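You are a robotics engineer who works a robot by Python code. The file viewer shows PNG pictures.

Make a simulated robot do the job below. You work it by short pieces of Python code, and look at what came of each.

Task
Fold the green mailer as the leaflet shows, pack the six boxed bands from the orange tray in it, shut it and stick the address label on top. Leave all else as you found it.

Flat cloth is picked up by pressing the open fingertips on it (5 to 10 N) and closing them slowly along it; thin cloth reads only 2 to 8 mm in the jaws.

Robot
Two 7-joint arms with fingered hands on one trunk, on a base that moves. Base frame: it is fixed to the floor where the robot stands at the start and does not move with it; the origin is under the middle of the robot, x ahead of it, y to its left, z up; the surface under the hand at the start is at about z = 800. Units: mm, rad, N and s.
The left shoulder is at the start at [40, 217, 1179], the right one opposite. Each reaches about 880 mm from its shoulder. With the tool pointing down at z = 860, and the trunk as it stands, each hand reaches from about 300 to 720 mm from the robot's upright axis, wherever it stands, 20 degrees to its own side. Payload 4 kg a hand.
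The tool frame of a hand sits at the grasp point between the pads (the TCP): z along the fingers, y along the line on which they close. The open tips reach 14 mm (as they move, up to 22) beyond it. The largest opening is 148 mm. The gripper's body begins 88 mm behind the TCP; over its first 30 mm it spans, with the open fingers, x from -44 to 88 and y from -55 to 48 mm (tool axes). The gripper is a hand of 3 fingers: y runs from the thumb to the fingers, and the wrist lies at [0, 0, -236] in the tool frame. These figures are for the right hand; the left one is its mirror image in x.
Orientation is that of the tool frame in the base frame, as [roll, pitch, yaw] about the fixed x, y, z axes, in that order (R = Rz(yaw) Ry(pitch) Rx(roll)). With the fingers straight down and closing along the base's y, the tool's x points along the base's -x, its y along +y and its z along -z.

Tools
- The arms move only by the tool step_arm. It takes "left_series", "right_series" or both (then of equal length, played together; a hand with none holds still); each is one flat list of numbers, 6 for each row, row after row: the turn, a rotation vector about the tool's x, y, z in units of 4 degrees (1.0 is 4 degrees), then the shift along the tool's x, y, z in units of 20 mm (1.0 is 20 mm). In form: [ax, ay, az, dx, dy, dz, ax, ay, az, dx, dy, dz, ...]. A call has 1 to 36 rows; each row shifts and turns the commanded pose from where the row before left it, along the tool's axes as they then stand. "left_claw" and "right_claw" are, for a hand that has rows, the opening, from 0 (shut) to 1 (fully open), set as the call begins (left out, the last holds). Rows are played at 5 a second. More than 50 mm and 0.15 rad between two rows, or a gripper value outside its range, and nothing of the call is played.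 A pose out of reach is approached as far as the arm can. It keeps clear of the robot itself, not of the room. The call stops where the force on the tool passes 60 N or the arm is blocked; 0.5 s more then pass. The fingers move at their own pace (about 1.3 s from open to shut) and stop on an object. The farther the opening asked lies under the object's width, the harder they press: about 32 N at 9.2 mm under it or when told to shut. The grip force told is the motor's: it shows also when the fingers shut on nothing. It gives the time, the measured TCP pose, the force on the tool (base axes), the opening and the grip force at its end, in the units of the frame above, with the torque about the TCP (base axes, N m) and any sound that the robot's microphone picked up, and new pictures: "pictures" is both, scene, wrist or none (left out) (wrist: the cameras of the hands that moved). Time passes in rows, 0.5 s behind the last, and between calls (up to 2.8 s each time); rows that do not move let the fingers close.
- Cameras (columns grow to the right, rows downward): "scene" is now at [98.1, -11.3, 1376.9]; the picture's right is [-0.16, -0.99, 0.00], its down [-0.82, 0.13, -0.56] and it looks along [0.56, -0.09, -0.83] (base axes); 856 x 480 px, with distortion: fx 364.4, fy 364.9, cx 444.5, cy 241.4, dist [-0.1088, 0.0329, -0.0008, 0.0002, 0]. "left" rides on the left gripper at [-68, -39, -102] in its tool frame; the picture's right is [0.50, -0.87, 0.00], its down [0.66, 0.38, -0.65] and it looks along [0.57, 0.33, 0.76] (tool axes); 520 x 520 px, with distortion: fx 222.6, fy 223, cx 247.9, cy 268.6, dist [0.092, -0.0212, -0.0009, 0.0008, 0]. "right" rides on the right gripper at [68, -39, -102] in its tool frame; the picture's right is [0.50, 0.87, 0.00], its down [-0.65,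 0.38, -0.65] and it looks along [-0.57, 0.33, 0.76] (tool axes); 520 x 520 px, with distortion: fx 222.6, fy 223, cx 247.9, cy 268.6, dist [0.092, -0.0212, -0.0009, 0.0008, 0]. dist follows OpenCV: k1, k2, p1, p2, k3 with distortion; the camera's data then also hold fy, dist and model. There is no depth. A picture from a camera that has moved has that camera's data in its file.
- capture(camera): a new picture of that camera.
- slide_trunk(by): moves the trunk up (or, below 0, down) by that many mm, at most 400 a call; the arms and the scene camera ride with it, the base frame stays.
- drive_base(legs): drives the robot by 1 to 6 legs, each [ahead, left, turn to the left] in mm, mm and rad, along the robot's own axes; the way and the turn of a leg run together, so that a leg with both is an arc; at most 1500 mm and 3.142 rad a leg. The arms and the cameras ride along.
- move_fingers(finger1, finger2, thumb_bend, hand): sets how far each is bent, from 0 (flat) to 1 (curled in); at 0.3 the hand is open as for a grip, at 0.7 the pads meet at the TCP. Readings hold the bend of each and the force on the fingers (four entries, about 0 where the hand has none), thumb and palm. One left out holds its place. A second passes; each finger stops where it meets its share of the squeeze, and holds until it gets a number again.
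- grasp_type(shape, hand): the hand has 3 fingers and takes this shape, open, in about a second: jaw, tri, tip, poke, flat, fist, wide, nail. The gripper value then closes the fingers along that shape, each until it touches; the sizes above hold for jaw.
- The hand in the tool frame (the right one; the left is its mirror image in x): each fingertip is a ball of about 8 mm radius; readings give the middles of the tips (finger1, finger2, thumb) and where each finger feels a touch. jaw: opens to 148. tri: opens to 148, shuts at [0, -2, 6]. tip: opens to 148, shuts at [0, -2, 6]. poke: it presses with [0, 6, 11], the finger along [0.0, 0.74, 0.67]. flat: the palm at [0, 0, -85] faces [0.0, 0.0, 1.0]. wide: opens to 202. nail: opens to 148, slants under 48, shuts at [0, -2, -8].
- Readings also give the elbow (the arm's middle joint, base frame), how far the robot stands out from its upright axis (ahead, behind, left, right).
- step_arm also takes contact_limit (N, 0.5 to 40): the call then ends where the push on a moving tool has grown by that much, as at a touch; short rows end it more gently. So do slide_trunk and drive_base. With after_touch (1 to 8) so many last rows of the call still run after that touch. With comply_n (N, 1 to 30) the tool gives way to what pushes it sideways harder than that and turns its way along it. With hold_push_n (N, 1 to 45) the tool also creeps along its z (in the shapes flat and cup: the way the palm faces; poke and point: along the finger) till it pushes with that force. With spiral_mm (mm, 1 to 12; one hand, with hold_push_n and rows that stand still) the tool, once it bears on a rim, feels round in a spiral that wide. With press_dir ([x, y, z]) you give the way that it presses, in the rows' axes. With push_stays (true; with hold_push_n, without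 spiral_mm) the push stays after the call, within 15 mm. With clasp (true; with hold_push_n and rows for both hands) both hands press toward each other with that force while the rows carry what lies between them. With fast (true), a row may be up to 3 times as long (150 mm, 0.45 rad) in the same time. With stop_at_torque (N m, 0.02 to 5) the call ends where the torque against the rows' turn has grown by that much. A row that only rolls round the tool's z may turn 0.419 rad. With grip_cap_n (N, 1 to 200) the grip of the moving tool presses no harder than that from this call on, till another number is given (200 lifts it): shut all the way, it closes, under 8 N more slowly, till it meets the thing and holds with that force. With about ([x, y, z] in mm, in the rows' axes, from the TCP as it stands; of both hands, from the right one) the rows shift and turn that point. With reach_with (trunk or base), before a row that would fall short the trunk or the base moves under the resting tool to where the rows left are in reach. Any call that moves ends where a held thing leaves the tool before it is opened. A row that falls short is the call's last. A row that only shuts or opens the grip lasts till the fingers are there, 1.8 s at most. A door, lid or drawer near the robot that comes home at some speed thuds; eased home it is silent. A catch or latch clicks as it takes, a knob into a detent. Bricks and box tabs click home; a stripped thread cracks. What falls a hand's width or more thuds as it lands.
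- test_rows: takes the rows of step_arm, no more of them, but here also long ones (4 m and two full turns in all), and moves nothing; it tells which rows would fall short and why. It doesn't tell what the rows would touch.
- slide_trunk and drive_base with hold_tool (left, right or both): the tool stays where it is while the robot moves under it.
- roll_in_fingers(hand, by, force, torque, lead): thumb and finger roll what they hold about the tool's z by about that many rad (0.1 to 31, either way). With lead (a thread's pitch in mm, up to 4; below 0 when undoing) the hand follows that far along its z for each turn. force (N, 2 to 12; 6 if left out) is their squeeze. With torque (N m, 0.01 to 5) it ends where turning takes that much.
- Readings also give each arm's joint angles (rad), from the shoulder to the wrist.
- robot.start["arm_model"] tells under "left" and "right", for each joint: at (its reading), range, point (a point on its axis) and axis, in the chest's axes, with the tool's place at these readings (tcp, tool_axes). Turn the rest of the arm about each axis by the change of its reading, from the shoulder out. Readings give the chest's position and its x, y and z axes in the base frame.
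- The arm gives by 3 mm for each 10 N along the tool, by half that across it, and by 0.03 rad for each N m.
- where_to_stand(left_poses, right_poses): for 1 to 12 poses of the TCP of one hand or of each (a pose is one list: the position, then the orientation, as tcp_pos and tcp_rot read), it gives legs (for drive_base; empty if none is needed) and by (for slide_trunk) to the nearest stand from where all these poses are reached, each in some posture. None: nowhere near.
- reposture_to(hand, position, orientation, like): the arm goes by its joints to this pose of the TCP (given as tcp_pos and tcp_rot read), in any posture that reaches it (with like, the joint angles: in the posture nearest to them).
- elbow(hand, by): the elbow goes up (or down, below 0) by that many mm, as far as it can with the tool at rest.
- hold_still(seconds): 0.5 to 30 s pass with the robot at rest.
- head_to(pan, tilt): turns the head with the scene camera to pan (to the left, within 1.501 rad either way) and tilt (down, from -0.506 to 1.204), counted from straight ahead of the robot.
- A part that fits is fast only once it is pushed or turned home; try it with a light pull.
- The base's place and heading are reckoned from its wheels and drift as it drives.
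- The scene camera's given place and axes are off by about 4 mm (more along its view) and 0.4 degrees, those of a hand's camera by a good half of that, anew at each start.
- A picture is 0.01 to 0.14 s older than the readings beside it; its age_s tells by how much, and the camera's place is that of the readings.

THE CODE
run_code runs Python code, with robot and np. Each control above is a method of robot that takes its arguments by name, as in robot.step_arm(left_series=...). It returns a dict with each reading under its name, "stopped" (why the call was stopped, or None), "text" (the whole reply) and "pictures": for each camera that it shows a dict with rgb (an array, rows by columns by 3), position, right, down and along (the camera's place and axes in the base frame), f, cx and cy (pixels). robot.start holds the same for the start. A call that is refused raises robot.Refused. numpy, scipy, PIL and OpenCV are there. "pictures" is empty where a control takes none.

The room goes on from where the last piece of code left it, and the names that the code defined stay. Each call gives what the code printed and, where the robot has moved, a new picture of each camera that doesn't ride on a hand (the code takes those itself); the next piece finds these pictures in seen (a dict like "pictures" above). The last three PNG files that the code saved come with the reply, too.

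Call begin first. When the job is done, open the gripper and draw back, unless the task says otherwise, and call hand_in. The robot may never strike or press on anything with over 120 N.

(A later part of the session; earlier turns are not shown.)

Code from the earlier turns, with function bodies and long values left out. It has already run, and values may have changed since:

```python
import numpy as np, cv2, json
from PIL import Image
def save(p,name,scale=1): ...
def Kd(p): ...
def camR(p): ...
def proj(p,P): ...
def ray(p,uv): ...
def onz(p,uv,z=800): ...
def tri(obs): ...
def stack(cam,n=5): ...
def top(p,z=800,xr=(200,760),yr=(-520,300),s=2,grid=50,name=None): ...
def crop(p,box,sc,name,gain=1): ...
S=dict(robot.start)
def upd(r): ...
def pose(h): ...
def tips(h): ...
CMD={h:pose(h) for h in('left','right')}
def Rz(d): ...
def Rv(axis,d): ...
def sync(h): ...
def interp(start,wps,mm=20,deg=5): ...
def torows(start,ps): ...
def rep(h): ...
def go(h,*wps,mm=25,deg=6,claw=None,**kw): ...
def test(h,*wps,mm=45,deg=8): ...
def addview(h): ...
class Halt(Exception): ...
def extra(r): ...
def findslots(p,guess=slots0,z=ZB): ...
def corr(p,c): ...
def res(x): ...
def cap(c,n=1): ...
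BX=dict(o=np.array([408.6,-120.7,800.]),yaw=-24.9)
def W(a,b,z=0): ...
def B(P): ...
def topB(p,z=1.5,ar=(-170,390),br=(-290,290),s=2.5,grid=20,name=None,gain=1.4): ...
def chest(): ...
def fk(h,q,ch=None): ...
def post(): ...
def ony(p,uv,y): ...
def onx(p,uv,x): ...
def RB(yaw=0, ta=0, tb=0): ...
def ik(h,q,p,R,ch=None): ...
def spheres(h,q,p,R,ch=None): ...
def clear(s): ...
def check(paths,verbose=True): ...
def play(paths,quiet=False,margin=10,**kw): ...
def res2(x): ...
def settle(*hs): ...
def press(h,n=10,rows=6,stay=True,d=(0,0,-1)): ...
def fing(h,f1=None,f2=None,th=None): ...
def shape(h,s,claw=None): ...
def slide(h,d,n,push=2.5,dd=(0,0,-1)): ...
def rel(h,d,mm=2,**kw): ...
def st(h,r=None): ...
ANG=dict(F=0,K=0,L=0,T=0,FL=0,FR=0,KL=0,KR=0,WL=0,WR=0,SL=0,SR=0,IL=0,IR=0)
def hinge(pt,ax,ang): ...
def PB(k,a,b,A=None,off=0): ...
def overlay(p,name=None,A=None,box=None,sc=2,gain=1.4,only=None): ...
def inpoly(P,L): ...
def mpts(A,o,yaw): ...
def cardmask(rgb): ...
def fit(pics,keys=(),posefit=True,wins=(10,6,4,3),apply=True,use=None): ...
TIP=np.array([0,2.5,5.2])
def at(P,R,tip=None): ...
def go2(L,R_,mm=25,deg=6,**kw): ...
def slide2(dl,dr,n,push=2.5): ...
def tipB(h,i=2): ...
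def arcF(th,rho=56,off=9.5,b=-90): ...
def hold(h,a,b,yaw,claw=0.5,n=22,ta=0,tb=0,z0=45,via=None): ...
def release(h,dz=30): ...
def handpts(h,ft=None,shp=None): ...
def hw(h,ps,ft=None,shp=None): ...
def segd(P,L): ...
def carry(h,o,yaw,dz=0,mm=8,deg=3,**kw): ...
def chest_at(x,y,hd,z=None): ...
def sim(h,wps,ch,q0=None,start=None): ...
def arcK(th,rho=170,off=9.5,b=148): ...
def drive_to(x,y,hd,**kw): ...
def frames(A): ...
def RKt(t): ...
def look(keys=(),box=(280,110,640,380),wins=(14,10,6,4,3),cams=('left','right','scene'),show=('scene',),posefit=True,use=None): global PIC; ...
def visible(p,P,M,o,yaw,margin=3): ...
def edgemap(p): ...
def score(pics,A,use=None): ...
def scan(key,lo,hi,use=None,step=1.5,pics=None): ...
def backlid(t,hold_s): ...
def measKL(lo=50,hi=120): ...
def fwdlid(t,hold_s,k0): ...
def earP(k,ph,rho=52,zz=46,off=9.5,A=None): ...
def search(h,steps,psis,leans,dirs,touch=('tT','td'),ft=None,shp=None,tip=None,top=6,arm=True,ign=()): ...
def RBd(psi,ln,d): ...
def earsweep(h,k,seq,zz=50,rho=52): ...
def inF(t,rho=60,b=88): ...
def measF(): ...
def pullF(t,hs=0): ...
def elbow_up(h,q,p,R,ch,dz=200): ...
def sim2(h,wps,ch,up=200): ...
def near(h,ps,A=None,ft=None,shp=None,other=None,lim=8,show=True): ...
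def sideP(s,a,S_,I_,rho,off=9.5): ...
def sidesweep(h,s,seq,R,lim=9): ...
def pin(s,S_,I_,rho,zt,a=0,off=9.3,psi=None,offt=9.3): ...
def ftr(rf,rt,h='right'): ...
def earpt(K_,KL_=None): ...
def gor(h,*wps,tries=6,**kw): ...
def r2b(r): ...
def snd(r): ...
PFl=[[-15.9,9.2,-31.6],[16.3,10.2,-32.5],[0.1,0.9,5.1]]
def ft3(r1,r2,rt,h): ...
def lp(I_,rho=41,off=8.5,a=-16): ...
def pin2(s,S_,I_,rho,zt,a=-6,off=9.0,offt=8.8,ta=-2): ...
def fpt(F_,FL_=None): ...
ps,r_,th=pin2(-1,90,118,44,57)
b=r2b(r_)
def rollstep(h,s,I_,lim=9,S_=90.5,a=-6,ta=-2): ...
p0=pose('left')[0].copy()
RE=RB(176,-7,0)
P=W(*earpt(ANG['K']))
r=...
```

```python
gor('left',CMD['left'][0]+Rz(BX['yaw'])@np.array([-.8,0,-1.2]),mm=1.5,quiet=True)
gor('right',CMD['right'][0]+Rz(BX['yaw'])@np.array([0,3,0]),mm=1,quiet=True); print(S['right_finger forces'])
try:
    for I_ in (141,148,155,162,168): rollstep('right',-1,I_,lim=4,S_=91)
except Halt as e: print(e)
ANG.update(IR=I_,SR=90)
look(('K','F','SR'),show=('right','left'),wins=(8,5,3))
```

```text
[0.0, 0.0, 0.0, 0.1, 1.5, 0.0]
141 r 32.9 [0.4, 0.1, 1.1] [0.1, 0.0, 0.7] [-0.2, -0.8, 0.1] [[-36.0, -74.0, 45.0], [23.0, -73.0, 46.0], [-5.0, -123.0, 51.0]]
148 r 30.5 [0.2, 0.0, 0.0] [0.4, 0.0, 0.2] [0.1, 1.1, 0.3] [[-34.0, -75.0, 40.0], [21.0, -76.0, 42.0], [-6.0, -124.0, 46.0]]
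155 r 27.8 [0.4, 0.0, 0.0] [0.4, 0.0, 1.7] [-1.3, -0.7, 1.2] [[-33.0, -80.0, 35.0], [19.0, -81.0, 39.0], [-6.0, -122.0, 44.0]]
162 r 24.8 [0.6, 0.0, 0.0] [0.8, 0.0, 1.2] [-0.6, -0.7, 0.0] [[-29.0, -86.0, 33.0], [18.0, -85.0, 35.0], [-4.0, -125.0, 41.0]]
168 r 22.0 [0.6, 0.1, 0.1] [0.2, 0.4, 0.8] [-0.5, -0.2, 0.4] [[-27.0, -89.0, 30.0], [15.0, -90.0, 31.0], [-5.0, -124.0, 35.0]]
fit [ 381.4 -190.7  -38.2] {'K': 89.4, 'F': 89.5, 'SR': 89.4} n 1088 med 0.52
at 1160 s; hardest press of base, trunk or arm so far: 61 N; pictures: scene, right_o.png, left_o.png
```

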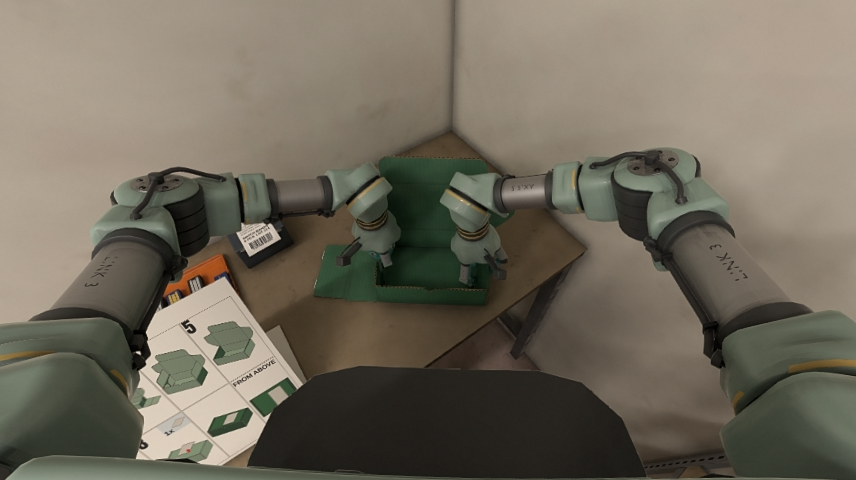

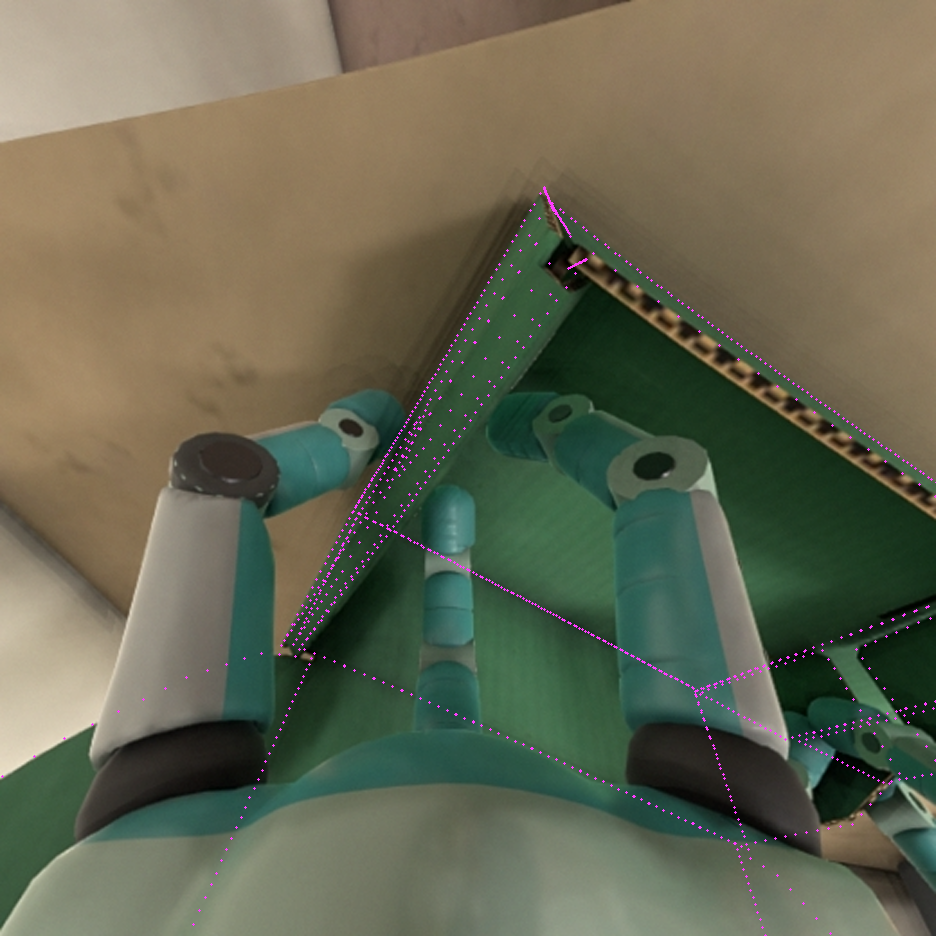

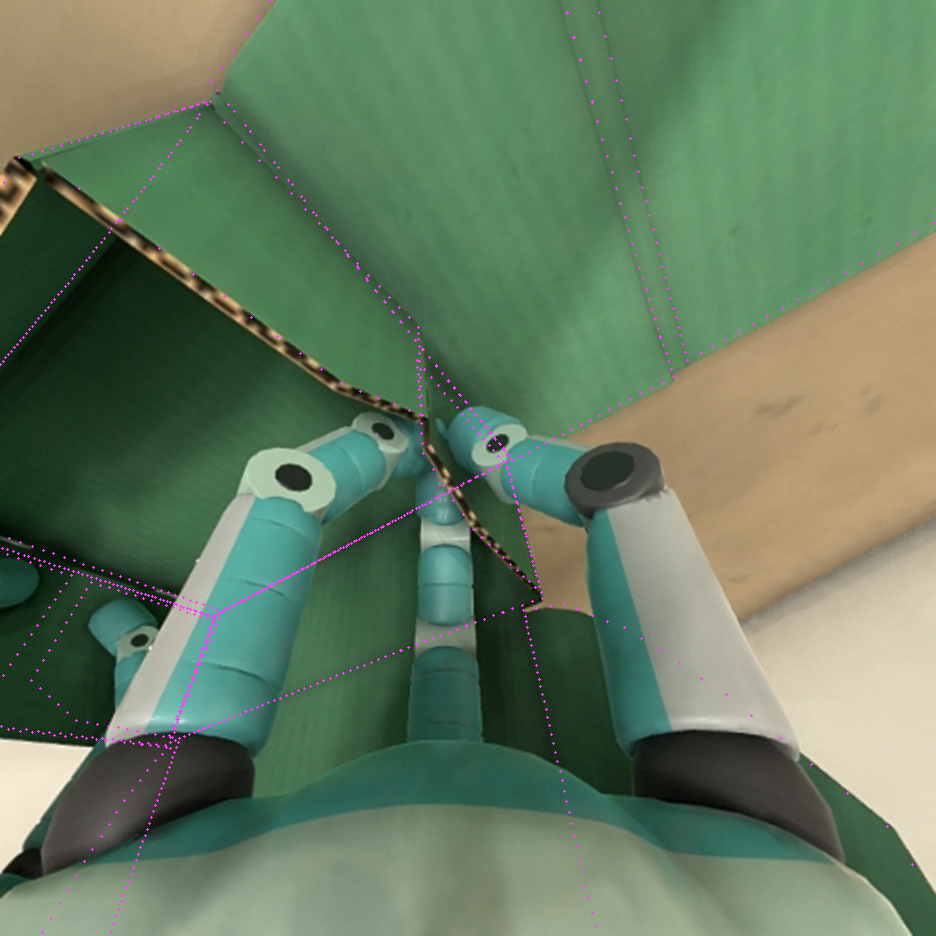

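```python
def lcrop(name,box=(0,270,170,440),g=3.0,sc=6,cam='left'):
    p=cap(cam,3); im=np.clip(p['rgb']*g,0,255).astype(np.uint8)
    im=cv2.resize(im[box[1]:box[3],box[0]:box[2]],None,fx=sc,fy=sc,interpolation=cv2.INTER_CUBIC)
    if name: Image.fromarray(im).save(name)
    return im
ims=[]
try:
    for I_ in (172,176,180,184): 
        rollstep('right',-1,I_,lim=14,S_=90.5); ims.append(lcrop(None,(0,285,100,345),sc=7))
except Halt as e: print(e)
while len(ims)<4: ims.append(ims[-1]*0)
Image.fromarray(np.vstack([np.hstack(ims[:2]),np.hstack(ims[2:])])).save('l.png')
```

```text
172 r 20.0 [0.6, 0.2, 0.0] [0.9, 0.2, 0.5] [-0.4, 0.5, -0.2] [[-20.0, -93.0, 29.0], [14.0, -94.0, 31.0], [-4.0, -125.0, 34.0]]
176 r 17.9 [0.8, 0.4, 0.3] [0.7, 0.3, 1.8] [-1.3, -0.9, 0.8] [[-27.0, -98.0, 26.0], [12.0, -97.0, 27.0], [-6.0, -126.0, 30.0]]
180 r 15.7 [0.3, 0.7, 0.0] [1.3, 0.2, 2.2] [-0.8, 0.1, 0.4] [[-21.0, -101.0, 26.0], [7.0, -100.0, 26.0], [-6.0, -124.0, 30.0]]
184 r 13.6 [1.2, 0.4, 0.3] [1.4, 1.0, 3.5] [-2.7, -0.2, 1.3] [[-16.0, -104.0, 25.0], [9.0, -104.0, 27.0], [-5.0, -126.0, 29.0]]
at 1170 s; hardest press of base, trunk or arm so far: 61 N; pictures: scene, l.png
```

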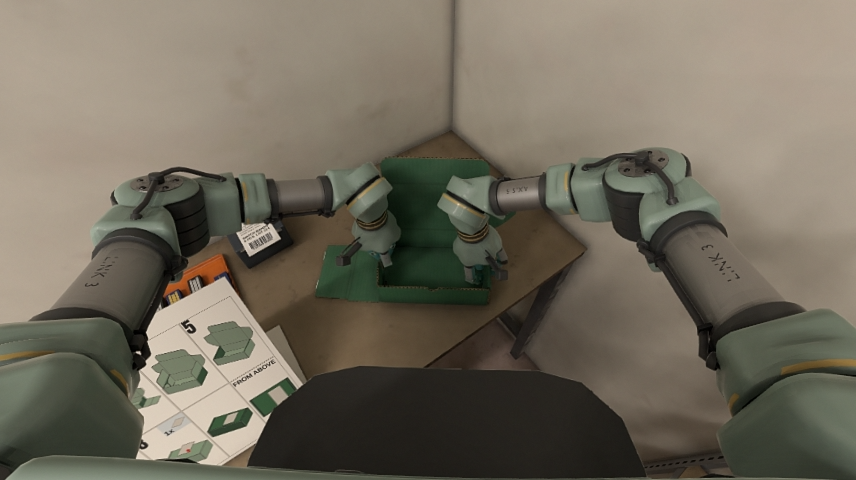

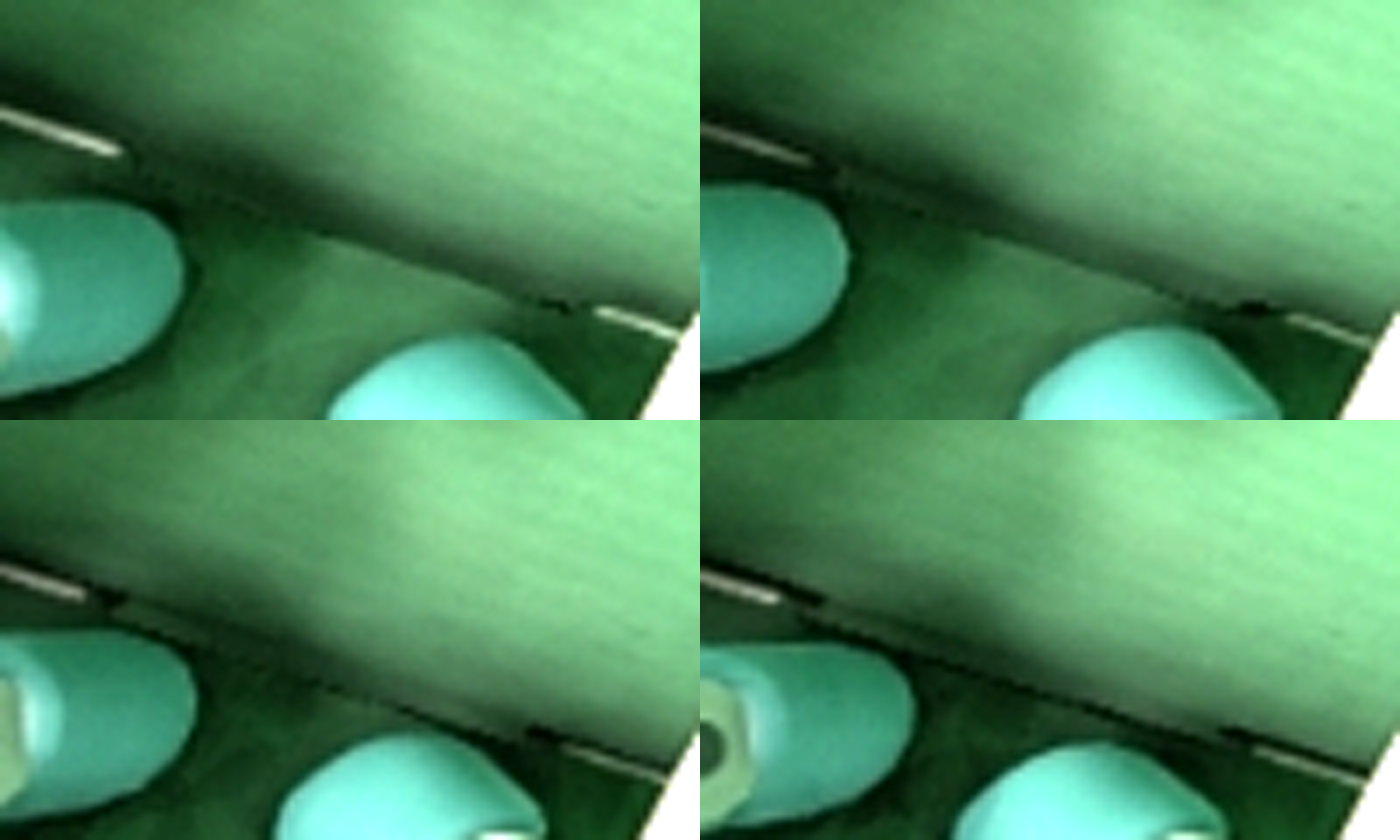

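```python
ims=[]
for c in (8,16,30):
    r=upd(robot.step_arm(right_series=[0]*6*6,right_claw=0,grip_cap_n=c)); extra(r)
    print(c,S['right_grip_width'],S['right_finger forces'],S['right_fingertips'],S['right_ft_force'],snd(r),r['stopped']); ims.append(lcrop(None,(0,285,100,345),sc=7))
    if snd(r): break
while len(ims)<4: ims.append(ims[-1]*0)
Image.fromarray(np.vstack([np.hstack(ims[:2]),np.hstack(ims[2:])])).save('l.png')
lcrop('r.png',(230,70,400,240),g=2,sc=6,cam='right')
```

```text
8 3.1 [0.0, 0.1, 0.1, 0.0, 9.7, 0.1] [[4.8, 5.8, 7.4], [-6.4, 6.4, 5.9], [0.3, -15.2, 7.9]] [-0.3, 0.4, 1.2] [] None
16 3.3 [0.0, 0.0, 0.1, 0.0, 17.3, 0.1] [[4.8, 5.8, 7.4], [-5.8, 6.2, 4.6], [0.3, -15.2, 7.9]] [0.7, 0.1, 0.8] [] None
30 3.4 [0.0, 0.1, 0.1, 0.1, 29.5, 0.1] [[3.8, 6.2, 5.7], [-5.8, 6.2, 4.6], [-0.4, -14.6, 7.5]] [-1.0, -0.2, 0.6] [] None
at 1174 s; hardest press of base, trunk or arm so far: 61 N; pictures: scene, l.png, r.png
```

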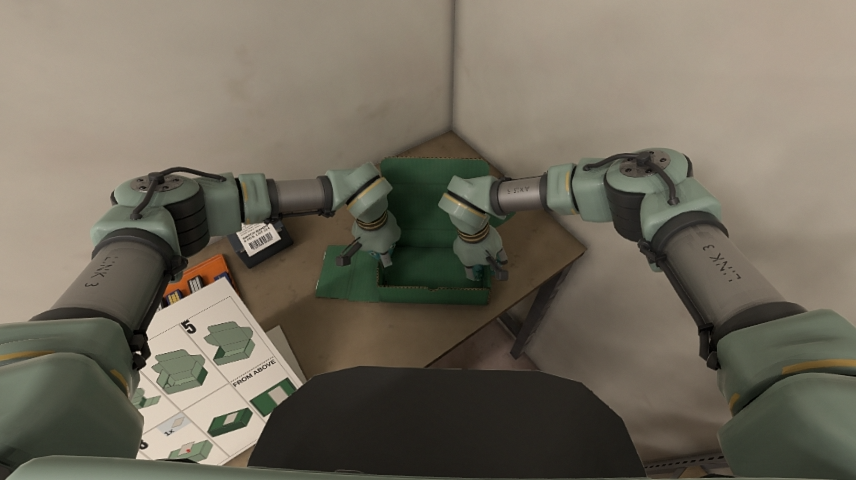

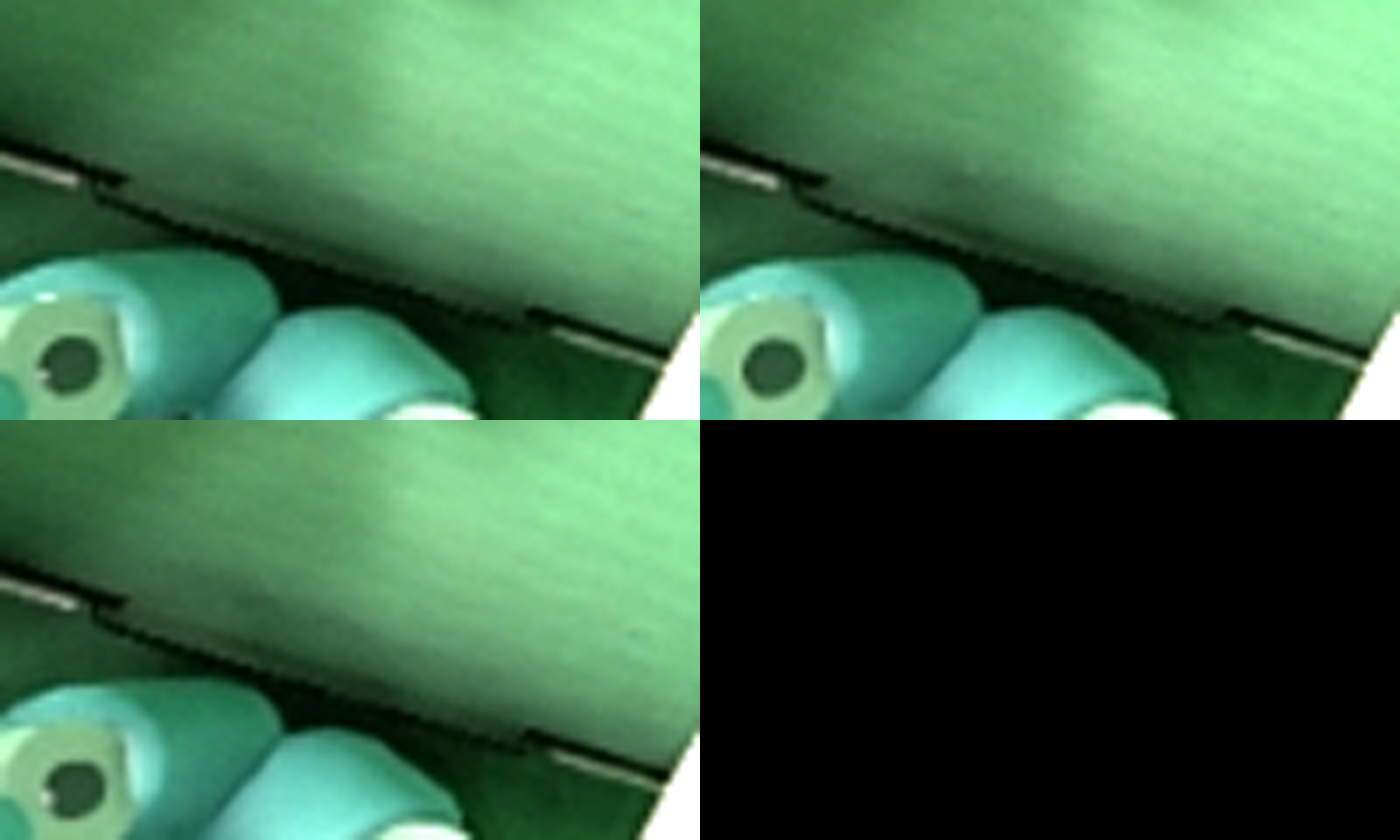

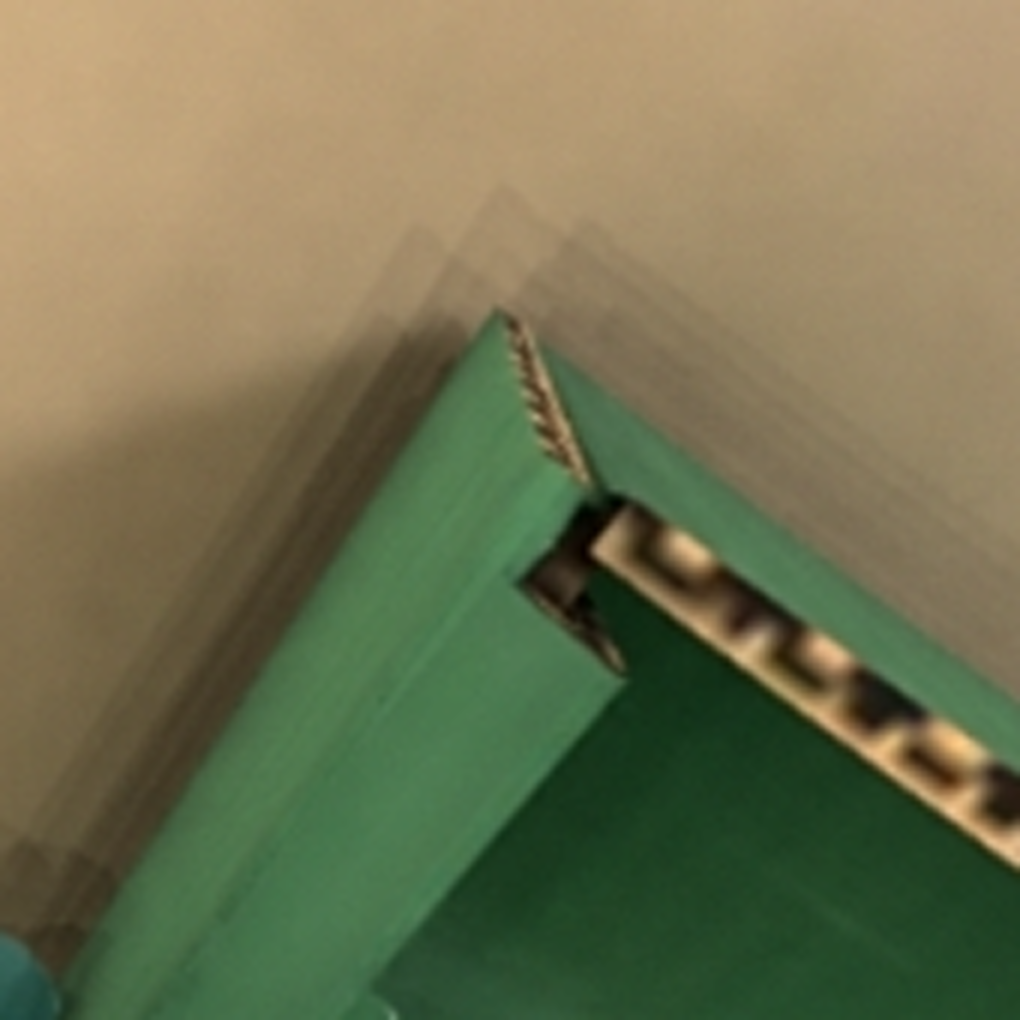

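```python
import time
ANG.update(IR=180,SR=90,K=89.5,F=89.5)
t0=time.time()
res=[]
for tbR,aR in ((-14,8),(-20,8)):
    psR=at(W(aR,-112,26),RB(0,-2,tbR),(0,-4,6)); fR=ft3(8,8,15,'right')
    print('R',tbR,end=' '); near('right',psR,None,fR,'jaw',other=hw('left',(W(0,300,300),RB())),lim=4)
    oth=hw('right',psR,fR,'jaw')
    for nm,f,shp,tip,tl in (('poke',PFl,'poke',TIP,'t'),('f2',ft3(8,95,8,'left'),'jaw',None,'2'),('f1',ft3(95,8,8,'left'),'jaw',None,'1'),('th',ft3(8,8,95,'left'),'jaw',None,'t')):
        if tip is None: tip=np.array(f['12t'.index(tl)],float); tip[2]=0; f[ '12t'.index(tl)][2]=0
        for psi in range(0,200,20):
            for ln,d in [(0,0)]+[(l,d) for l in (12,24,36) for d in (90,120,150,180)]:
                R=RBd(psi,ln,d); ps=at(W(-58,-110,83),R,tip)
                m=25;why=''
                for k,v in near('left',ps,None,f,shp,oth,lim=25,show=False).items():
                    part,ob=k.split('-')
                    if part[0]==tl and part[1] in 'Td' and ob!='OTHER': continue
                    if v<m: m,why=v,k
                res.append((m,tbR,nm,psi,ln,d,why,ps))
res.sort(key=lambda t:-t[0]); print(time.time()-t0)
n=0
for m,tbR,nm,psi,ln,d,why,ps in res[:60]:
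    a=sim('left',[ps],chest(),q0=S['left_joint angles'])[0]; a={k:v[0] for k,v in a.items() if v[0]<40}
    print(m,tbR,nm,psi,ln,d,why,a); n+=1
    if n>24: break
```

```text
R -14 {'1T-IR': -4, '2d-IR': -4, '2T-IR': -4, '1d-IR': -4, '2m-IR': -4, '1m-IR': -4, 'tT-SR': -2, '1p-MR': -2, '1p-IR': -2, '1m-FR': -1, '2d-KR': -1, '2T-KR': -1, '2m-KR': -1, '2m-MR': -1, '1m-MR': -1, '2p-MR': -1, '2p-IR': -1, '1d-FR': 0, '1T-KR': 0, '1T-FR': 1, 'tT-KR': 1, '1d-KR': 1, 'td-SR': 1, '1T-SR': 2, '2d-SR': 2, '2T-SR': 2, '1d-SR': 2, '2m-SR': 2, '1m-SR': 2, '1p-FR': 4, 'tT-IR': 4}
R -20 {'1p-MR': -6, '2m-MR': -6, '1m-MR': -6, '1p-IR': -6, '2m-IR': -6, '1m-IR': -6, '2d-IR': -5, '1d-IR': -5, '2p-MR': -4, '1T-IR': -4, '2T-IR': -4, '2p-IR': -4, '1m-FR': -3, '2m-KR': -3, '1d-FR': -2, '2d-KR': -2, 'tT-SR': -2, '1T-KR': -1, '2T-KR': -1, '1p-SR': -1, '1p-FR': 0, '1d-KR': 0, '2p-SR': 0, '2m-SR': 0, '1m-SR': 0, '1T-FR': 1, 'tT-KR': 1, '2d-SR': 1, 'td-SR': 1, '1d-SR': 1, '2p-KR': 2, '1T-SR': 2, '2T-SR': 2, 'tT-IR': 4}
8.205785036087036
6 -14 poke 20 36 150 tT-OTHER {'ik': -154}
6 -14 poke 40 36 180 tT-OTHER {'ik': 5}
6 -14 f2 60 36 180 2d-OTHER {}
6 -14 f2 80 36 150 2T-OTHER {'ik': -106}
6 -14 f2 80 36 180 2T-OTHER {'ik': 7}
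6 -14 f2 100 24 150 2T-OTHER {}
6 -14 f2 100 24 180 2T-OTHER {}
6 -14 f2 100 36 180 2T-OTHER {'ik': -143}
6 -14 f2 160 0 0 2T-OTHER {}
6 -14 f2 160 12 90 2T-OTHER {'leaf': 39}
6 -14 f2 160 12 120 2T-OTHER {'leaf': 38}
6 -14 f2 160 12 150 2T-OTHER {}
6 -14 f2 160 12 180 2T-OTHER {}
6 -14 f2 160 24 90 2T-OTHER {'leaf': 6}
6 -14 f2 160 24 120 2T-OTHER {'leaf': -1}
6 -14 f2 160 24 150 2T-OTHER {'ik': -138}
6 -14 f2 160 24 180 2T-OTHER {'ik': -214}
6 -14 f2 160 36 90 2T-OTHER {'leaf': -29}
6 -14 f2 160 36 120 2T-OTHER {'leaf': -33, 'ik': -78}
6 -14 f2 160 36 150 2T-OTHER {'leaf': 10, 'ik': -446}
6 -14 f2 160 36 180 2T-OTHER {'ik': -446}
6 -14 f2 180 0 0 2T-OTHER {}
6 -14 f2 180 12 90 2T-OTHER {'leaf': 25}
6 -14 f2 180 12 120 2T-OTHER {'leaf': 23}
6 -14 f2 180 12 150 2T-OTHER {'leaf': 35, 'ik': -24}
at 1174 s; hardest press of base, trunk or arm so far: 61 N; pictures: none, as the robot has not moved
```

```python
for tbR,taR,aR in ((-3,-4,4),(-3,-2,-2)):
    psR=at(W(aR,-111,26),RB(0,taR,tbR),(0,-4,6)); fR=ft3(8,8,15,'right')
    print('R',tbR,taR,aR,end=' '); near('right',psR,None,fR,'jaw',other=hw('left',(W(0,300,300),RB())),lim=22,show=False); print({k:v for k,v in near('right',psR,None,fR,'jaw',other=hw('left',(W(0,300,300),RB())),lim=25,show=False).items() if k.split('-')[1] in('L','T','WR','K','F')})
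    oth=hw('right',psR,fR,'jaw'); res=[]
    for r2,z2 in ((97,-1),(82,6)):
        f=ft3(8,r2,8,'left'); f[1][2]=z2
        for psi in range(100,200,15):
            for ln,d in [(0,0)]+[(l,d) for l in (8,16) for d in (90,135,180)]:
                R=RBd(psi,ln,d); ps=at(W(-62,-109,83),R,f[1]); m=40;why=''
                for k,v in near('left',ps,None,f,'jaw',oth,lim=40,show=False).items():
                    part,ob=k.split('-')
                    if part in('2T','2d'): 
                        if ob!='OTHER': continue
                        v+=12
                    if v<m: m,why=v,k
                res.append((m,r2,psi,ln,d,why,ps))
    res.sort(key=lambda t:(-t[0],t[3]))
    for m,r2,psi,ln,d,why,ps in res[:8]:
        a=sim('left',[ps],chest(),q0=S['left_joint angles'])[0]; print('  ',m,r2,psi,ln,d,why,{k:v[0] for k,v in a.items() if v[0]<45})
```

```text
R -3 -4 4 {'body-T': 25}
   16 97 190 8 135 2m-MR {'leaf': 18, 'ik': -24}
   16 97 190 8 180 2m-MR {'ik': -92}
   15 97 190 0 0 2m-OTHER {}
   15 97 175 8 180 2m-OTHER {}
   15 97 160 16 180 2m-OTHER {}
   15 97 175 16 180 2m-F {'ik': -99}
   15 97 190 16 135 2m-F {'leaf': -2, 'ik': -201}
   15 97 190 16 180 2m-F {'leaf': 37, 'ik': -298}
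R -3 -2 -2 {'body-T': 23}
   15 97 190 16 180 2m-F {'leaf': 37, 'ik': -298}
   14 97 190 8 180 2m-OTHER {'ik': -92}
   14 97 175 16 180 2m-OTHER {'ik': -99}
   14 97 190 16 135 2m-OTHER {'leaf': -2, 'ik': -201}
   13 97 190 8 135 2m-OTHER {'leaf': 18, 'ik': -24}
   12 97 190 0 0 2m-OTHER {}
   12 97 175 8 180 2m-OTHER {}
   12 97 175 16 135 2m-OTHER {'leaf': 12, 'ik': -24}
at 1174 s; hardest press of base, trunk or arm so far: 61 N; pictures: none, as the robot has not moved
```

```python
r=upd(robot.step_arm(right_series=[0]*6*6,right_claw=0.15)); extra(r); print(S['right_fingertips'],S['right_finger forces'])
look(('K','F'),show=(),wins=(6,4,3))
psR=at(W(3,-112.5,25),RB(0,-4,-2),(0,-4,6))
gor('right',psR,mm=3,deg=3,quiet=True,tries=12); settle('right')
r=upd(robot.step_arm(right_series=[0]*6*8,right_claw=0,grip_cap_n=7)); extra(r); print(S['right_fingertips'],S['right_finger forces'],S['right_ft_force'])
look(('K','F'),show=(),wins=(6,4,3))
r=upd(robot.step_arm(left_series=[0]*6*6,left_claw=.27)); extra(r); sync('left')
gor('left',CMD['left'][0]+[0,0,65],mm=10,quiet=True)
gor('left',(W(-70,70,125),RB(175,-5,0)),(W(-130,0,125),RB(175,-6,0)),claw=.03,quiet=True)
fing('left',.69,.2,.69); fing('left',.69,.2,.69)
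f2=np.array(S['left_fingertips'][1]); RL=RB(175,-6,0)
near('left',at(W(-62,-109,83),RL,f2),lim=20)
gor('left',at(W(-62,-109,100),RL,f2),mm=12); settle('left')
look(('K','F'),show=('scene','left','right'),wins=(6,4,3))
```

```text
[[17.8, 10.1, 6.8], [-16.5, 9.9, 6.6], [0.0, -19.0, 6.4]] [0.7, 0.3, 0.1, 0.0, 0.0, 0.0]
fit [ 379.7 -194.9  -38.1] {'K': 89.9, 'F': 88.3} n 1077 med 0.71
[[5.5, 4.1, 5.5], [-6.0, 4.2, 5.6], [0.5, -16.5, 5.4]] [0.0, 0.0, 0.0, 0.1, 6.3, 0.0] [-0.4, -0.2, -0.2]
fit [ 381.2 -200.5  -35.5] {'K': 89.6, 'F': 89.2} n 1071 med 0.54
left [[-9.3, 4.9, 6.3], [40.2, 22.6, 12.6], [0.5, -10.8, 6.2]]
left [[-9.3, 4.9, 6.3], [80.7, 46.6, -1.1], [0.5, -10.8, 6.2]]
{'2T-MR': 0, '2T-IR': 0, '2T-SR': 2, '2T-OTHER': 4, '2T-FR': 5, '2d-MR': 5, '2d-IR': 5, '2d-OTHER': 5, '2d-SR': 7, '2m-OTHER': 7, '2T-F': 8, '2d-F': 9, '2d-FR': 9, '2p-OTHER': 14, '2m-F': 18, '2m-MR': 18, '2m-IR': 18, '2m-SR': 20}
  clear: {'arms': (23, 5)}
l t=1192.4 p=[ 235.9 -166.5  890.8] err=[-0.9 -0.8 -0.1] 0.4deg F=[0.8, -0.1, -0.1] ff=[0.1, 0.0, 0.1, 0.0, 0.1, 0.1] w=2.3 elb=[390.3, 58.2, 1184.8]
fit [ 381.4 -201.3  -35.1] {'K': 89.6, 'F': 89.5} n 850 med 0.47
at 1193 s; hardest press of base, trunk or arm so far: 61 N; pictures: scene, scene_o.png, left_o.png, right_o.png
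```

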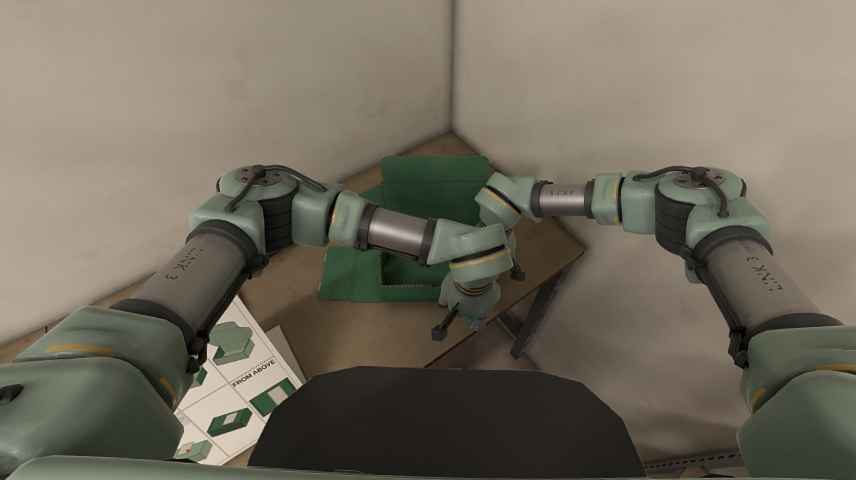

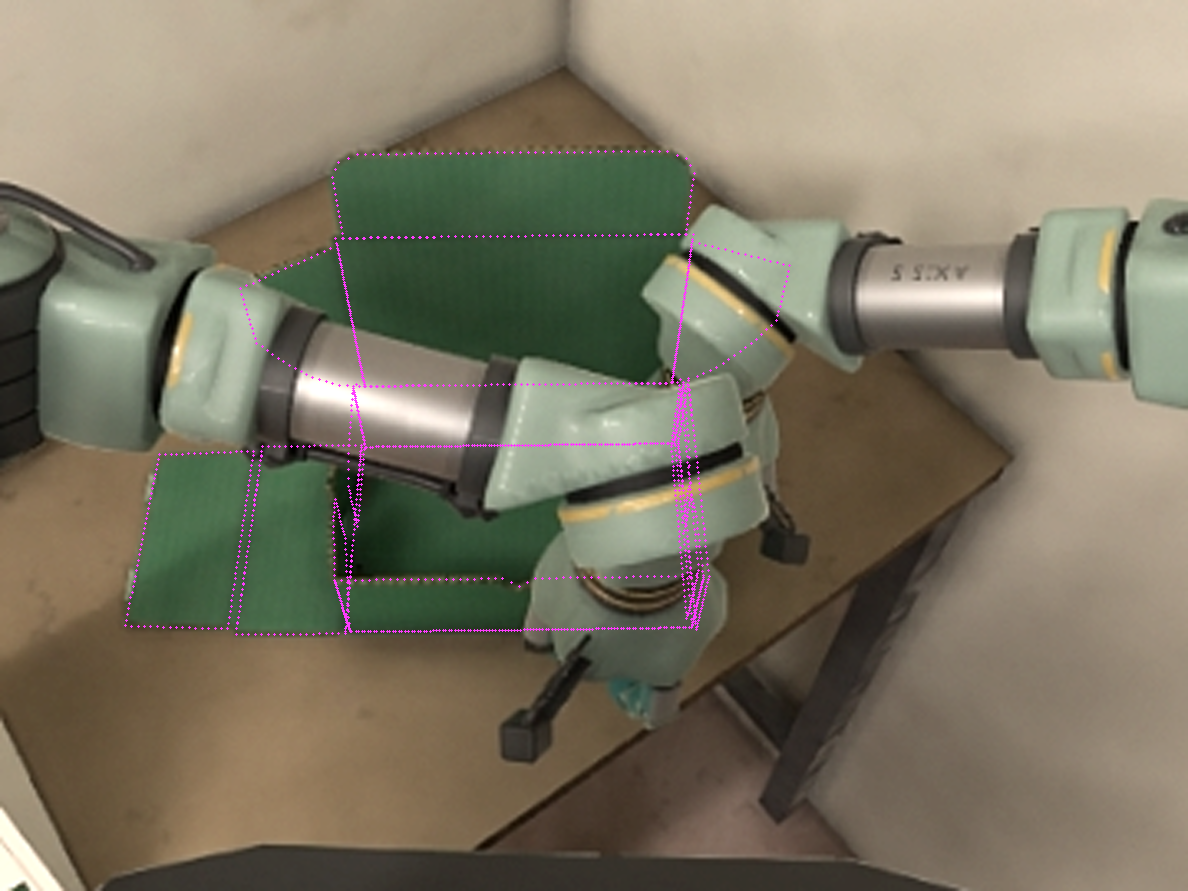

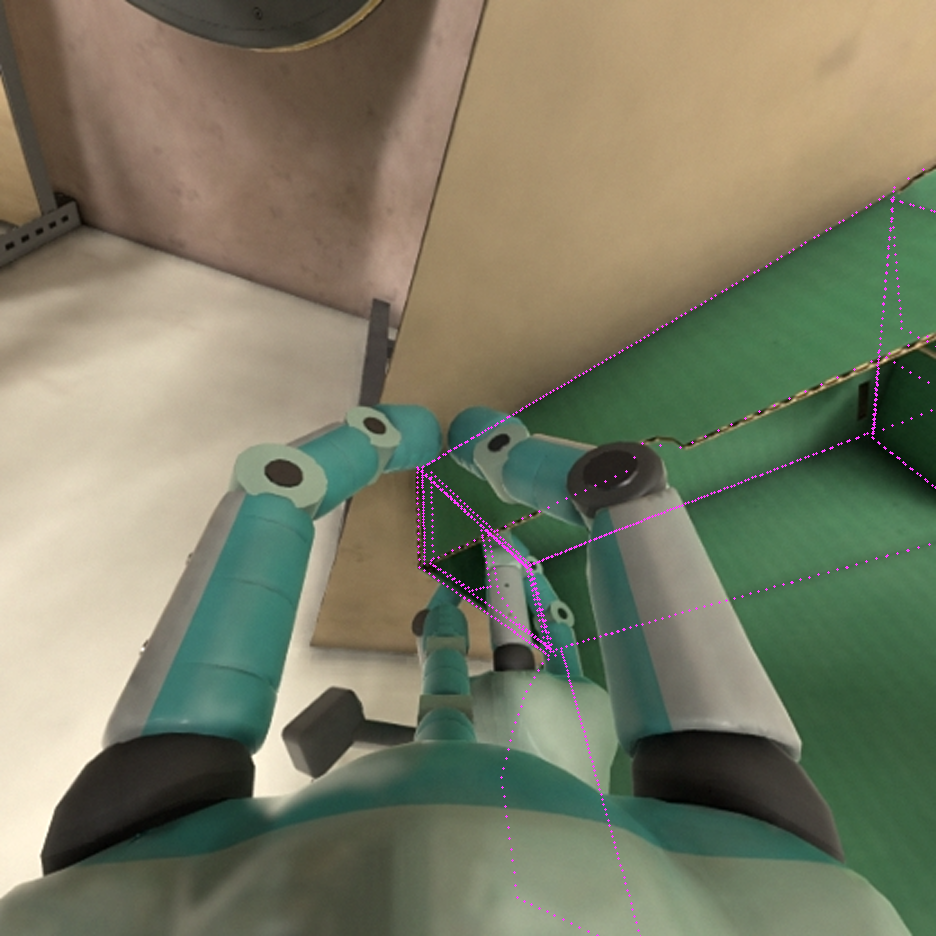

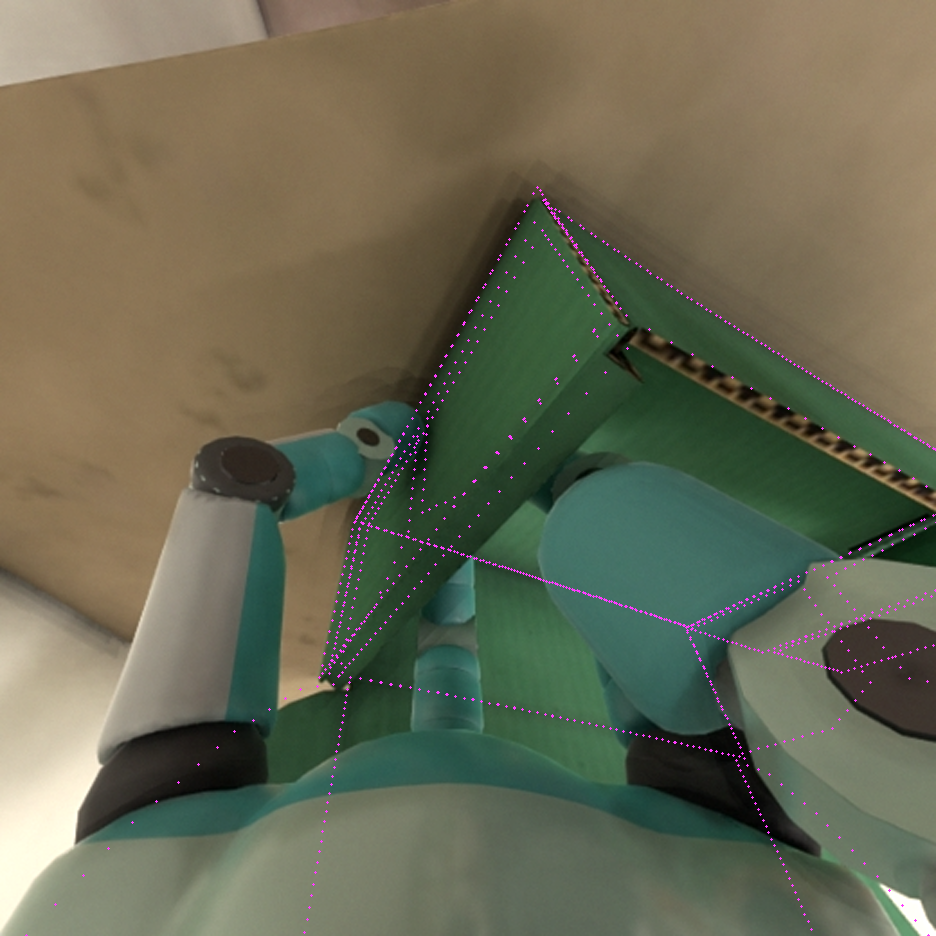

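```python
q=PIC['right']
for z in (876,878,880): print(z,B(onz(q,[(642/1.8,380/1.8),(500/1.8,520/1.8)],z)).round(1).tolist())
gor('left',at(W(-63,-110.5,92),RL,f2),mm=4,quiet=True); settle('left')
r=gor('left',at(W(-63,-110.5,78),RL,f2),mm=1.2,contact_limit=2,quiet=True); print(B(np.array(tips('left')))[1].round(1),S['left_ft_force'],S['left_finger forces'])
ims=[lcrop(None,(240,130,440,330),g=1.8,sc=3.5,cam='right')]
for i in range(7):
    r=gor('left',CMD['left'][0]+[0,0,-2],mm=1,quiet=True); print(B(np.array(tips('left')))[1].round(1),S['left_ft_force'],S['left_finger forces'][1],S['right_ft_force'],S['right_fingertips'][2])
    if snd(r) or S['left_ft_force'][2]>20: break
ims.append(lcrop(None,(240,130,440,330),g=1.8,sc=3.5,cam='right'))
Image.fromarray(np.hstack(ims)).save('r.png')
```

```text
876 [[-69.9, -105.3, 76.0], [-33.0, -106.1, 76.0]]
878 [[-70.4, -106.8, 78.0], [-35.0, -107.6, 78.0]]
880 [[-71.0, -108.3, 80.0], [-36.9, -109.1, 80.0]]
  >> stopped in row 10 (left hand): the force on the tool changed by as much as was asked; the commanded pose now lies on the row's line, as far along as the tool got
[ -61.2 -109.    83.3] [-1.1, 0.5, 3.0] [0.0, 2.5, 0.1, 0.0, 0.1, 0.1]
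[ -61.8 -112.1   83.1] [0.2, -0.6, 2.8] 2.1 [-0.3, 0.6, 1.0] [0.5, -16.5, 5.4]
[ -60.8 -112.5   83.6] [0.0, -1.2, 2.6] 3.1 [0.7, 0.6, 0.0] [0.5, -16.5, 5.4]
[ -61.3 -113.5   82.8] [0.2, 0.8, 2.5] 2.9 [0.7, -0.2, -0.1] [0.5, -16.5, 5.4]
[ -60.4 -113.3   80.9] [-1.1, -1.6, 4.5] 4.4 [0.7, 0.6, 0.3] [0.5, -16.5, 5.4]
[ -58.1 -115.    80. ] [-2.0, -0.1, 6.7] 6.0 [0.1, 0.0, -0.1] [0.5, -16.5, 5.4]
[ -58.1 -115.    80.7] [-2.3, 0.8, 7.0] 6.9 [0.5, -0.6, -0.7] [0.5, -16.5, 5.4]
[ -60.2 -114.9   80.7] [-1.8, 1.0, 7.8] 7.0 [0.4, -0.7, -0.9] [0.5, -16.5, 5.4]
at 1203 s; hardest press of base, trunk or arm so far: 61 N; pictures: scene, r.png
```

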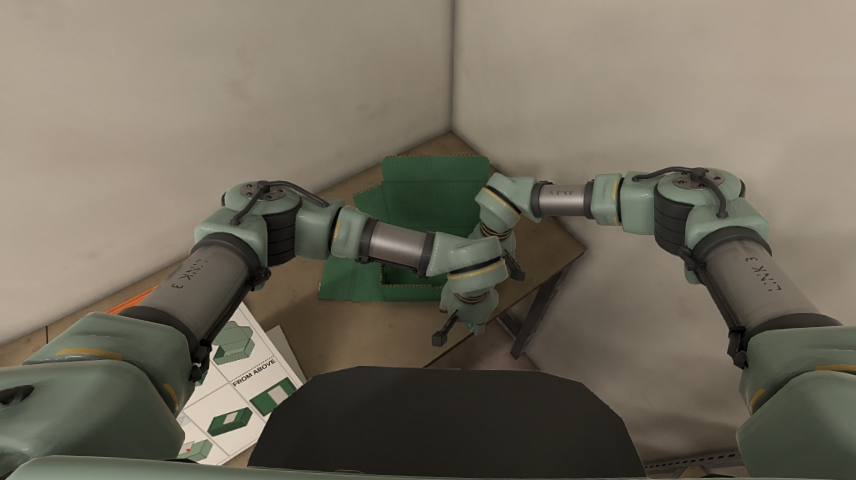

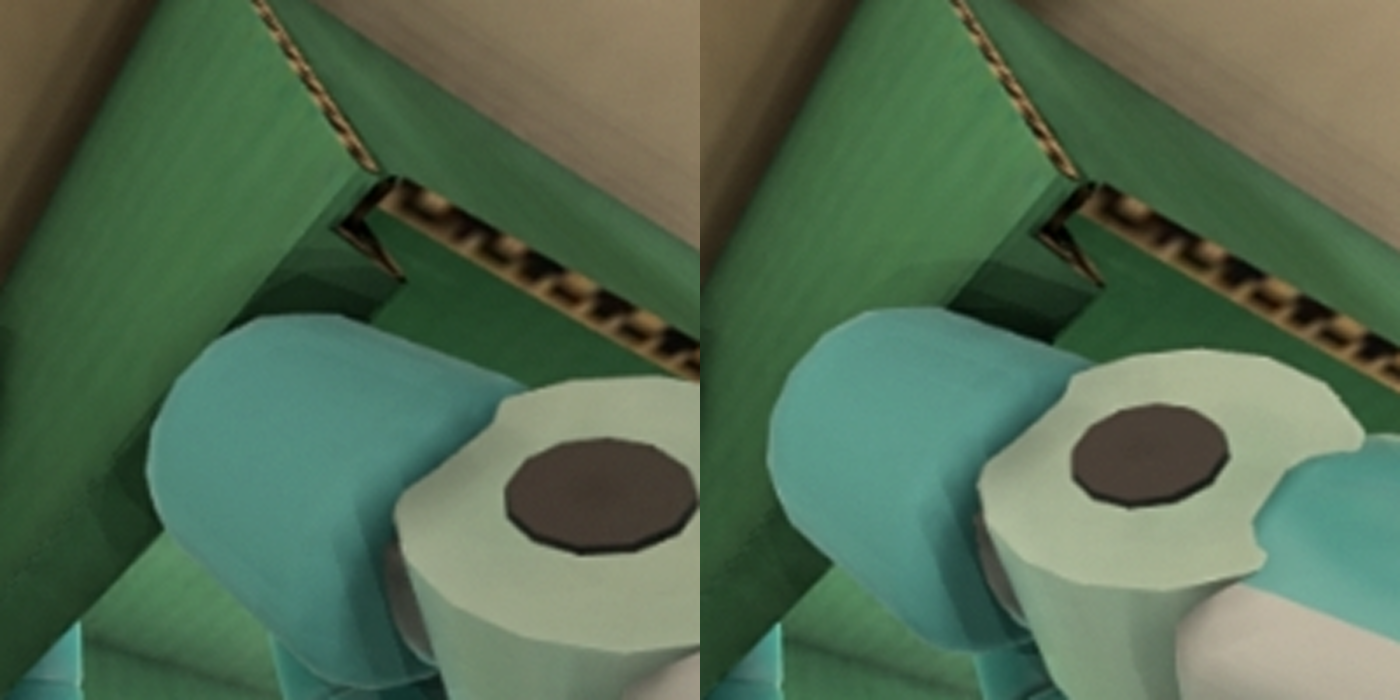

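```python
gor('left',at(W(-63,-108,94),RL,f2),mm=3,quiet=True,grip_cap_n=200)
fing('left',.69,.27,.69); fing('left',.69,.27,.69); f2=np.array(S['left_fingertips'][1])
near('left',at(W(-63,-107.5,83),RL,f2),lim=10)
gor('left',at(W(-63,-107.5,92),RL,f2),mm=4,quiet=True); settle('left')
r=gor('left',at(W(-63,-107.5,78),RL,f2),mm=1.2,contact_limit=2,quiet=True); print(B(np.array(tips('left')))[1].round(1),S['left_ft_force'],S['left_finger forces'])
ims=[lcrop(None,(240,130,440,330),g=1.8,sc=3.5,cam='right')]
for i in range(7):
    r=gor('left',CMD['left'][0]+[0,0,-2],mm=1,quiet=True); print(B(np.array(tips('left')))[1].round(1),S['left_ft_force'],S['left_finger forces'][1],S['left_bend'],S['right_ft_force'],S['right_fingertips'][2])
    if snd(r) or S['left_ft_force'][2]>20: break
ims.append(lcrop(None,(240,130,440,330),g=1.8,sc=3.5,cam='right'))
Image.fromarray(np.hstack(ims)).save('r.png')
```

```text
left [[-9.3, 4.9, 6.3], [73.6, 43.1, 4.1], [0.5, -10.8, 6.2]]
left [[-9.3, 4.9, 6.3], [73.6, 43.1, 4.1], [0.5, -10.8, 6.2]]
{'2T-MR': 1, '2T-IR': 1, '2T-SR': 3, '2T-OTHER': 3, '2d-OTHER': 4, '2T-FR': 5, '2d-MR': 5, '2d-IR': 5, '2m-OTHER': 5, '2T-F': 7, '2d-SR': 8, '2d-F': 9}
  >> stopped in row 11 (left hand): the force on the tool changed by as much as was asked; the commanded pose now lies on the row's line, as far along as the tool got
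[ -62.7 -107.1   82.9] [2.0, -0.2, 1.3] [0.1, 1.4, 0.0, 0.0, 0.0, 0.0]
[ -61.6 -105.2   81.9] [1.1, 0.2, 4.6] 3.8 [0.69, 0.28, 0.69] [-0.9, -0.2, -0.1] [0.5, -16.5, 5.4]
[ -60.5 -110.6   83.4] [-0.5, -0.3, 4.6] 5.0 [0.69, 0.23, 0.69] [0.3, 0.1, 0.2] [0.5, -16.5, 5.4]
[ -61.8 -111.4   82.5] [0.2, 0.7, 4.9] 5.5 [0.69, 0.24, 0.69] [-0.8, -0.4, 0.1] [0.2, -18.1, 4.9]
[ -60.9 -114.1   80.3] [1.8, 2.1, 5.1] 5.0 [0.69, 0.23, 0.69] [-1.1, -0.9, -0.2] [0.2, -18.1, 4.9]
[ -59.9 -110.6   82.4] [0.4, 1.1, 9.4] 10.4 [0.69, 0.25, 0.69] [0.9, 0.2, -0.7] [0.2, -18.1, 4.9]
[ -59.3 -112.3   81.3] [-1.0, 2.0, 12.3] 12.4 [0.69, 0.25, 0.69] [-0.1, -0.6, -0.2] [0.2, -18.1, 4.9]
[ -60.2 -112.7   81.8] [-0.6, 2.7, 13.1] 13.6 [0.69, 0.24, 0.69] [-0.2, -1.3, 0.4] [0.2, -18.1, 4.9]
at 1217 s; hardest press of base, trunk or arm so far: 61 N; pictures: scene, r.png
```

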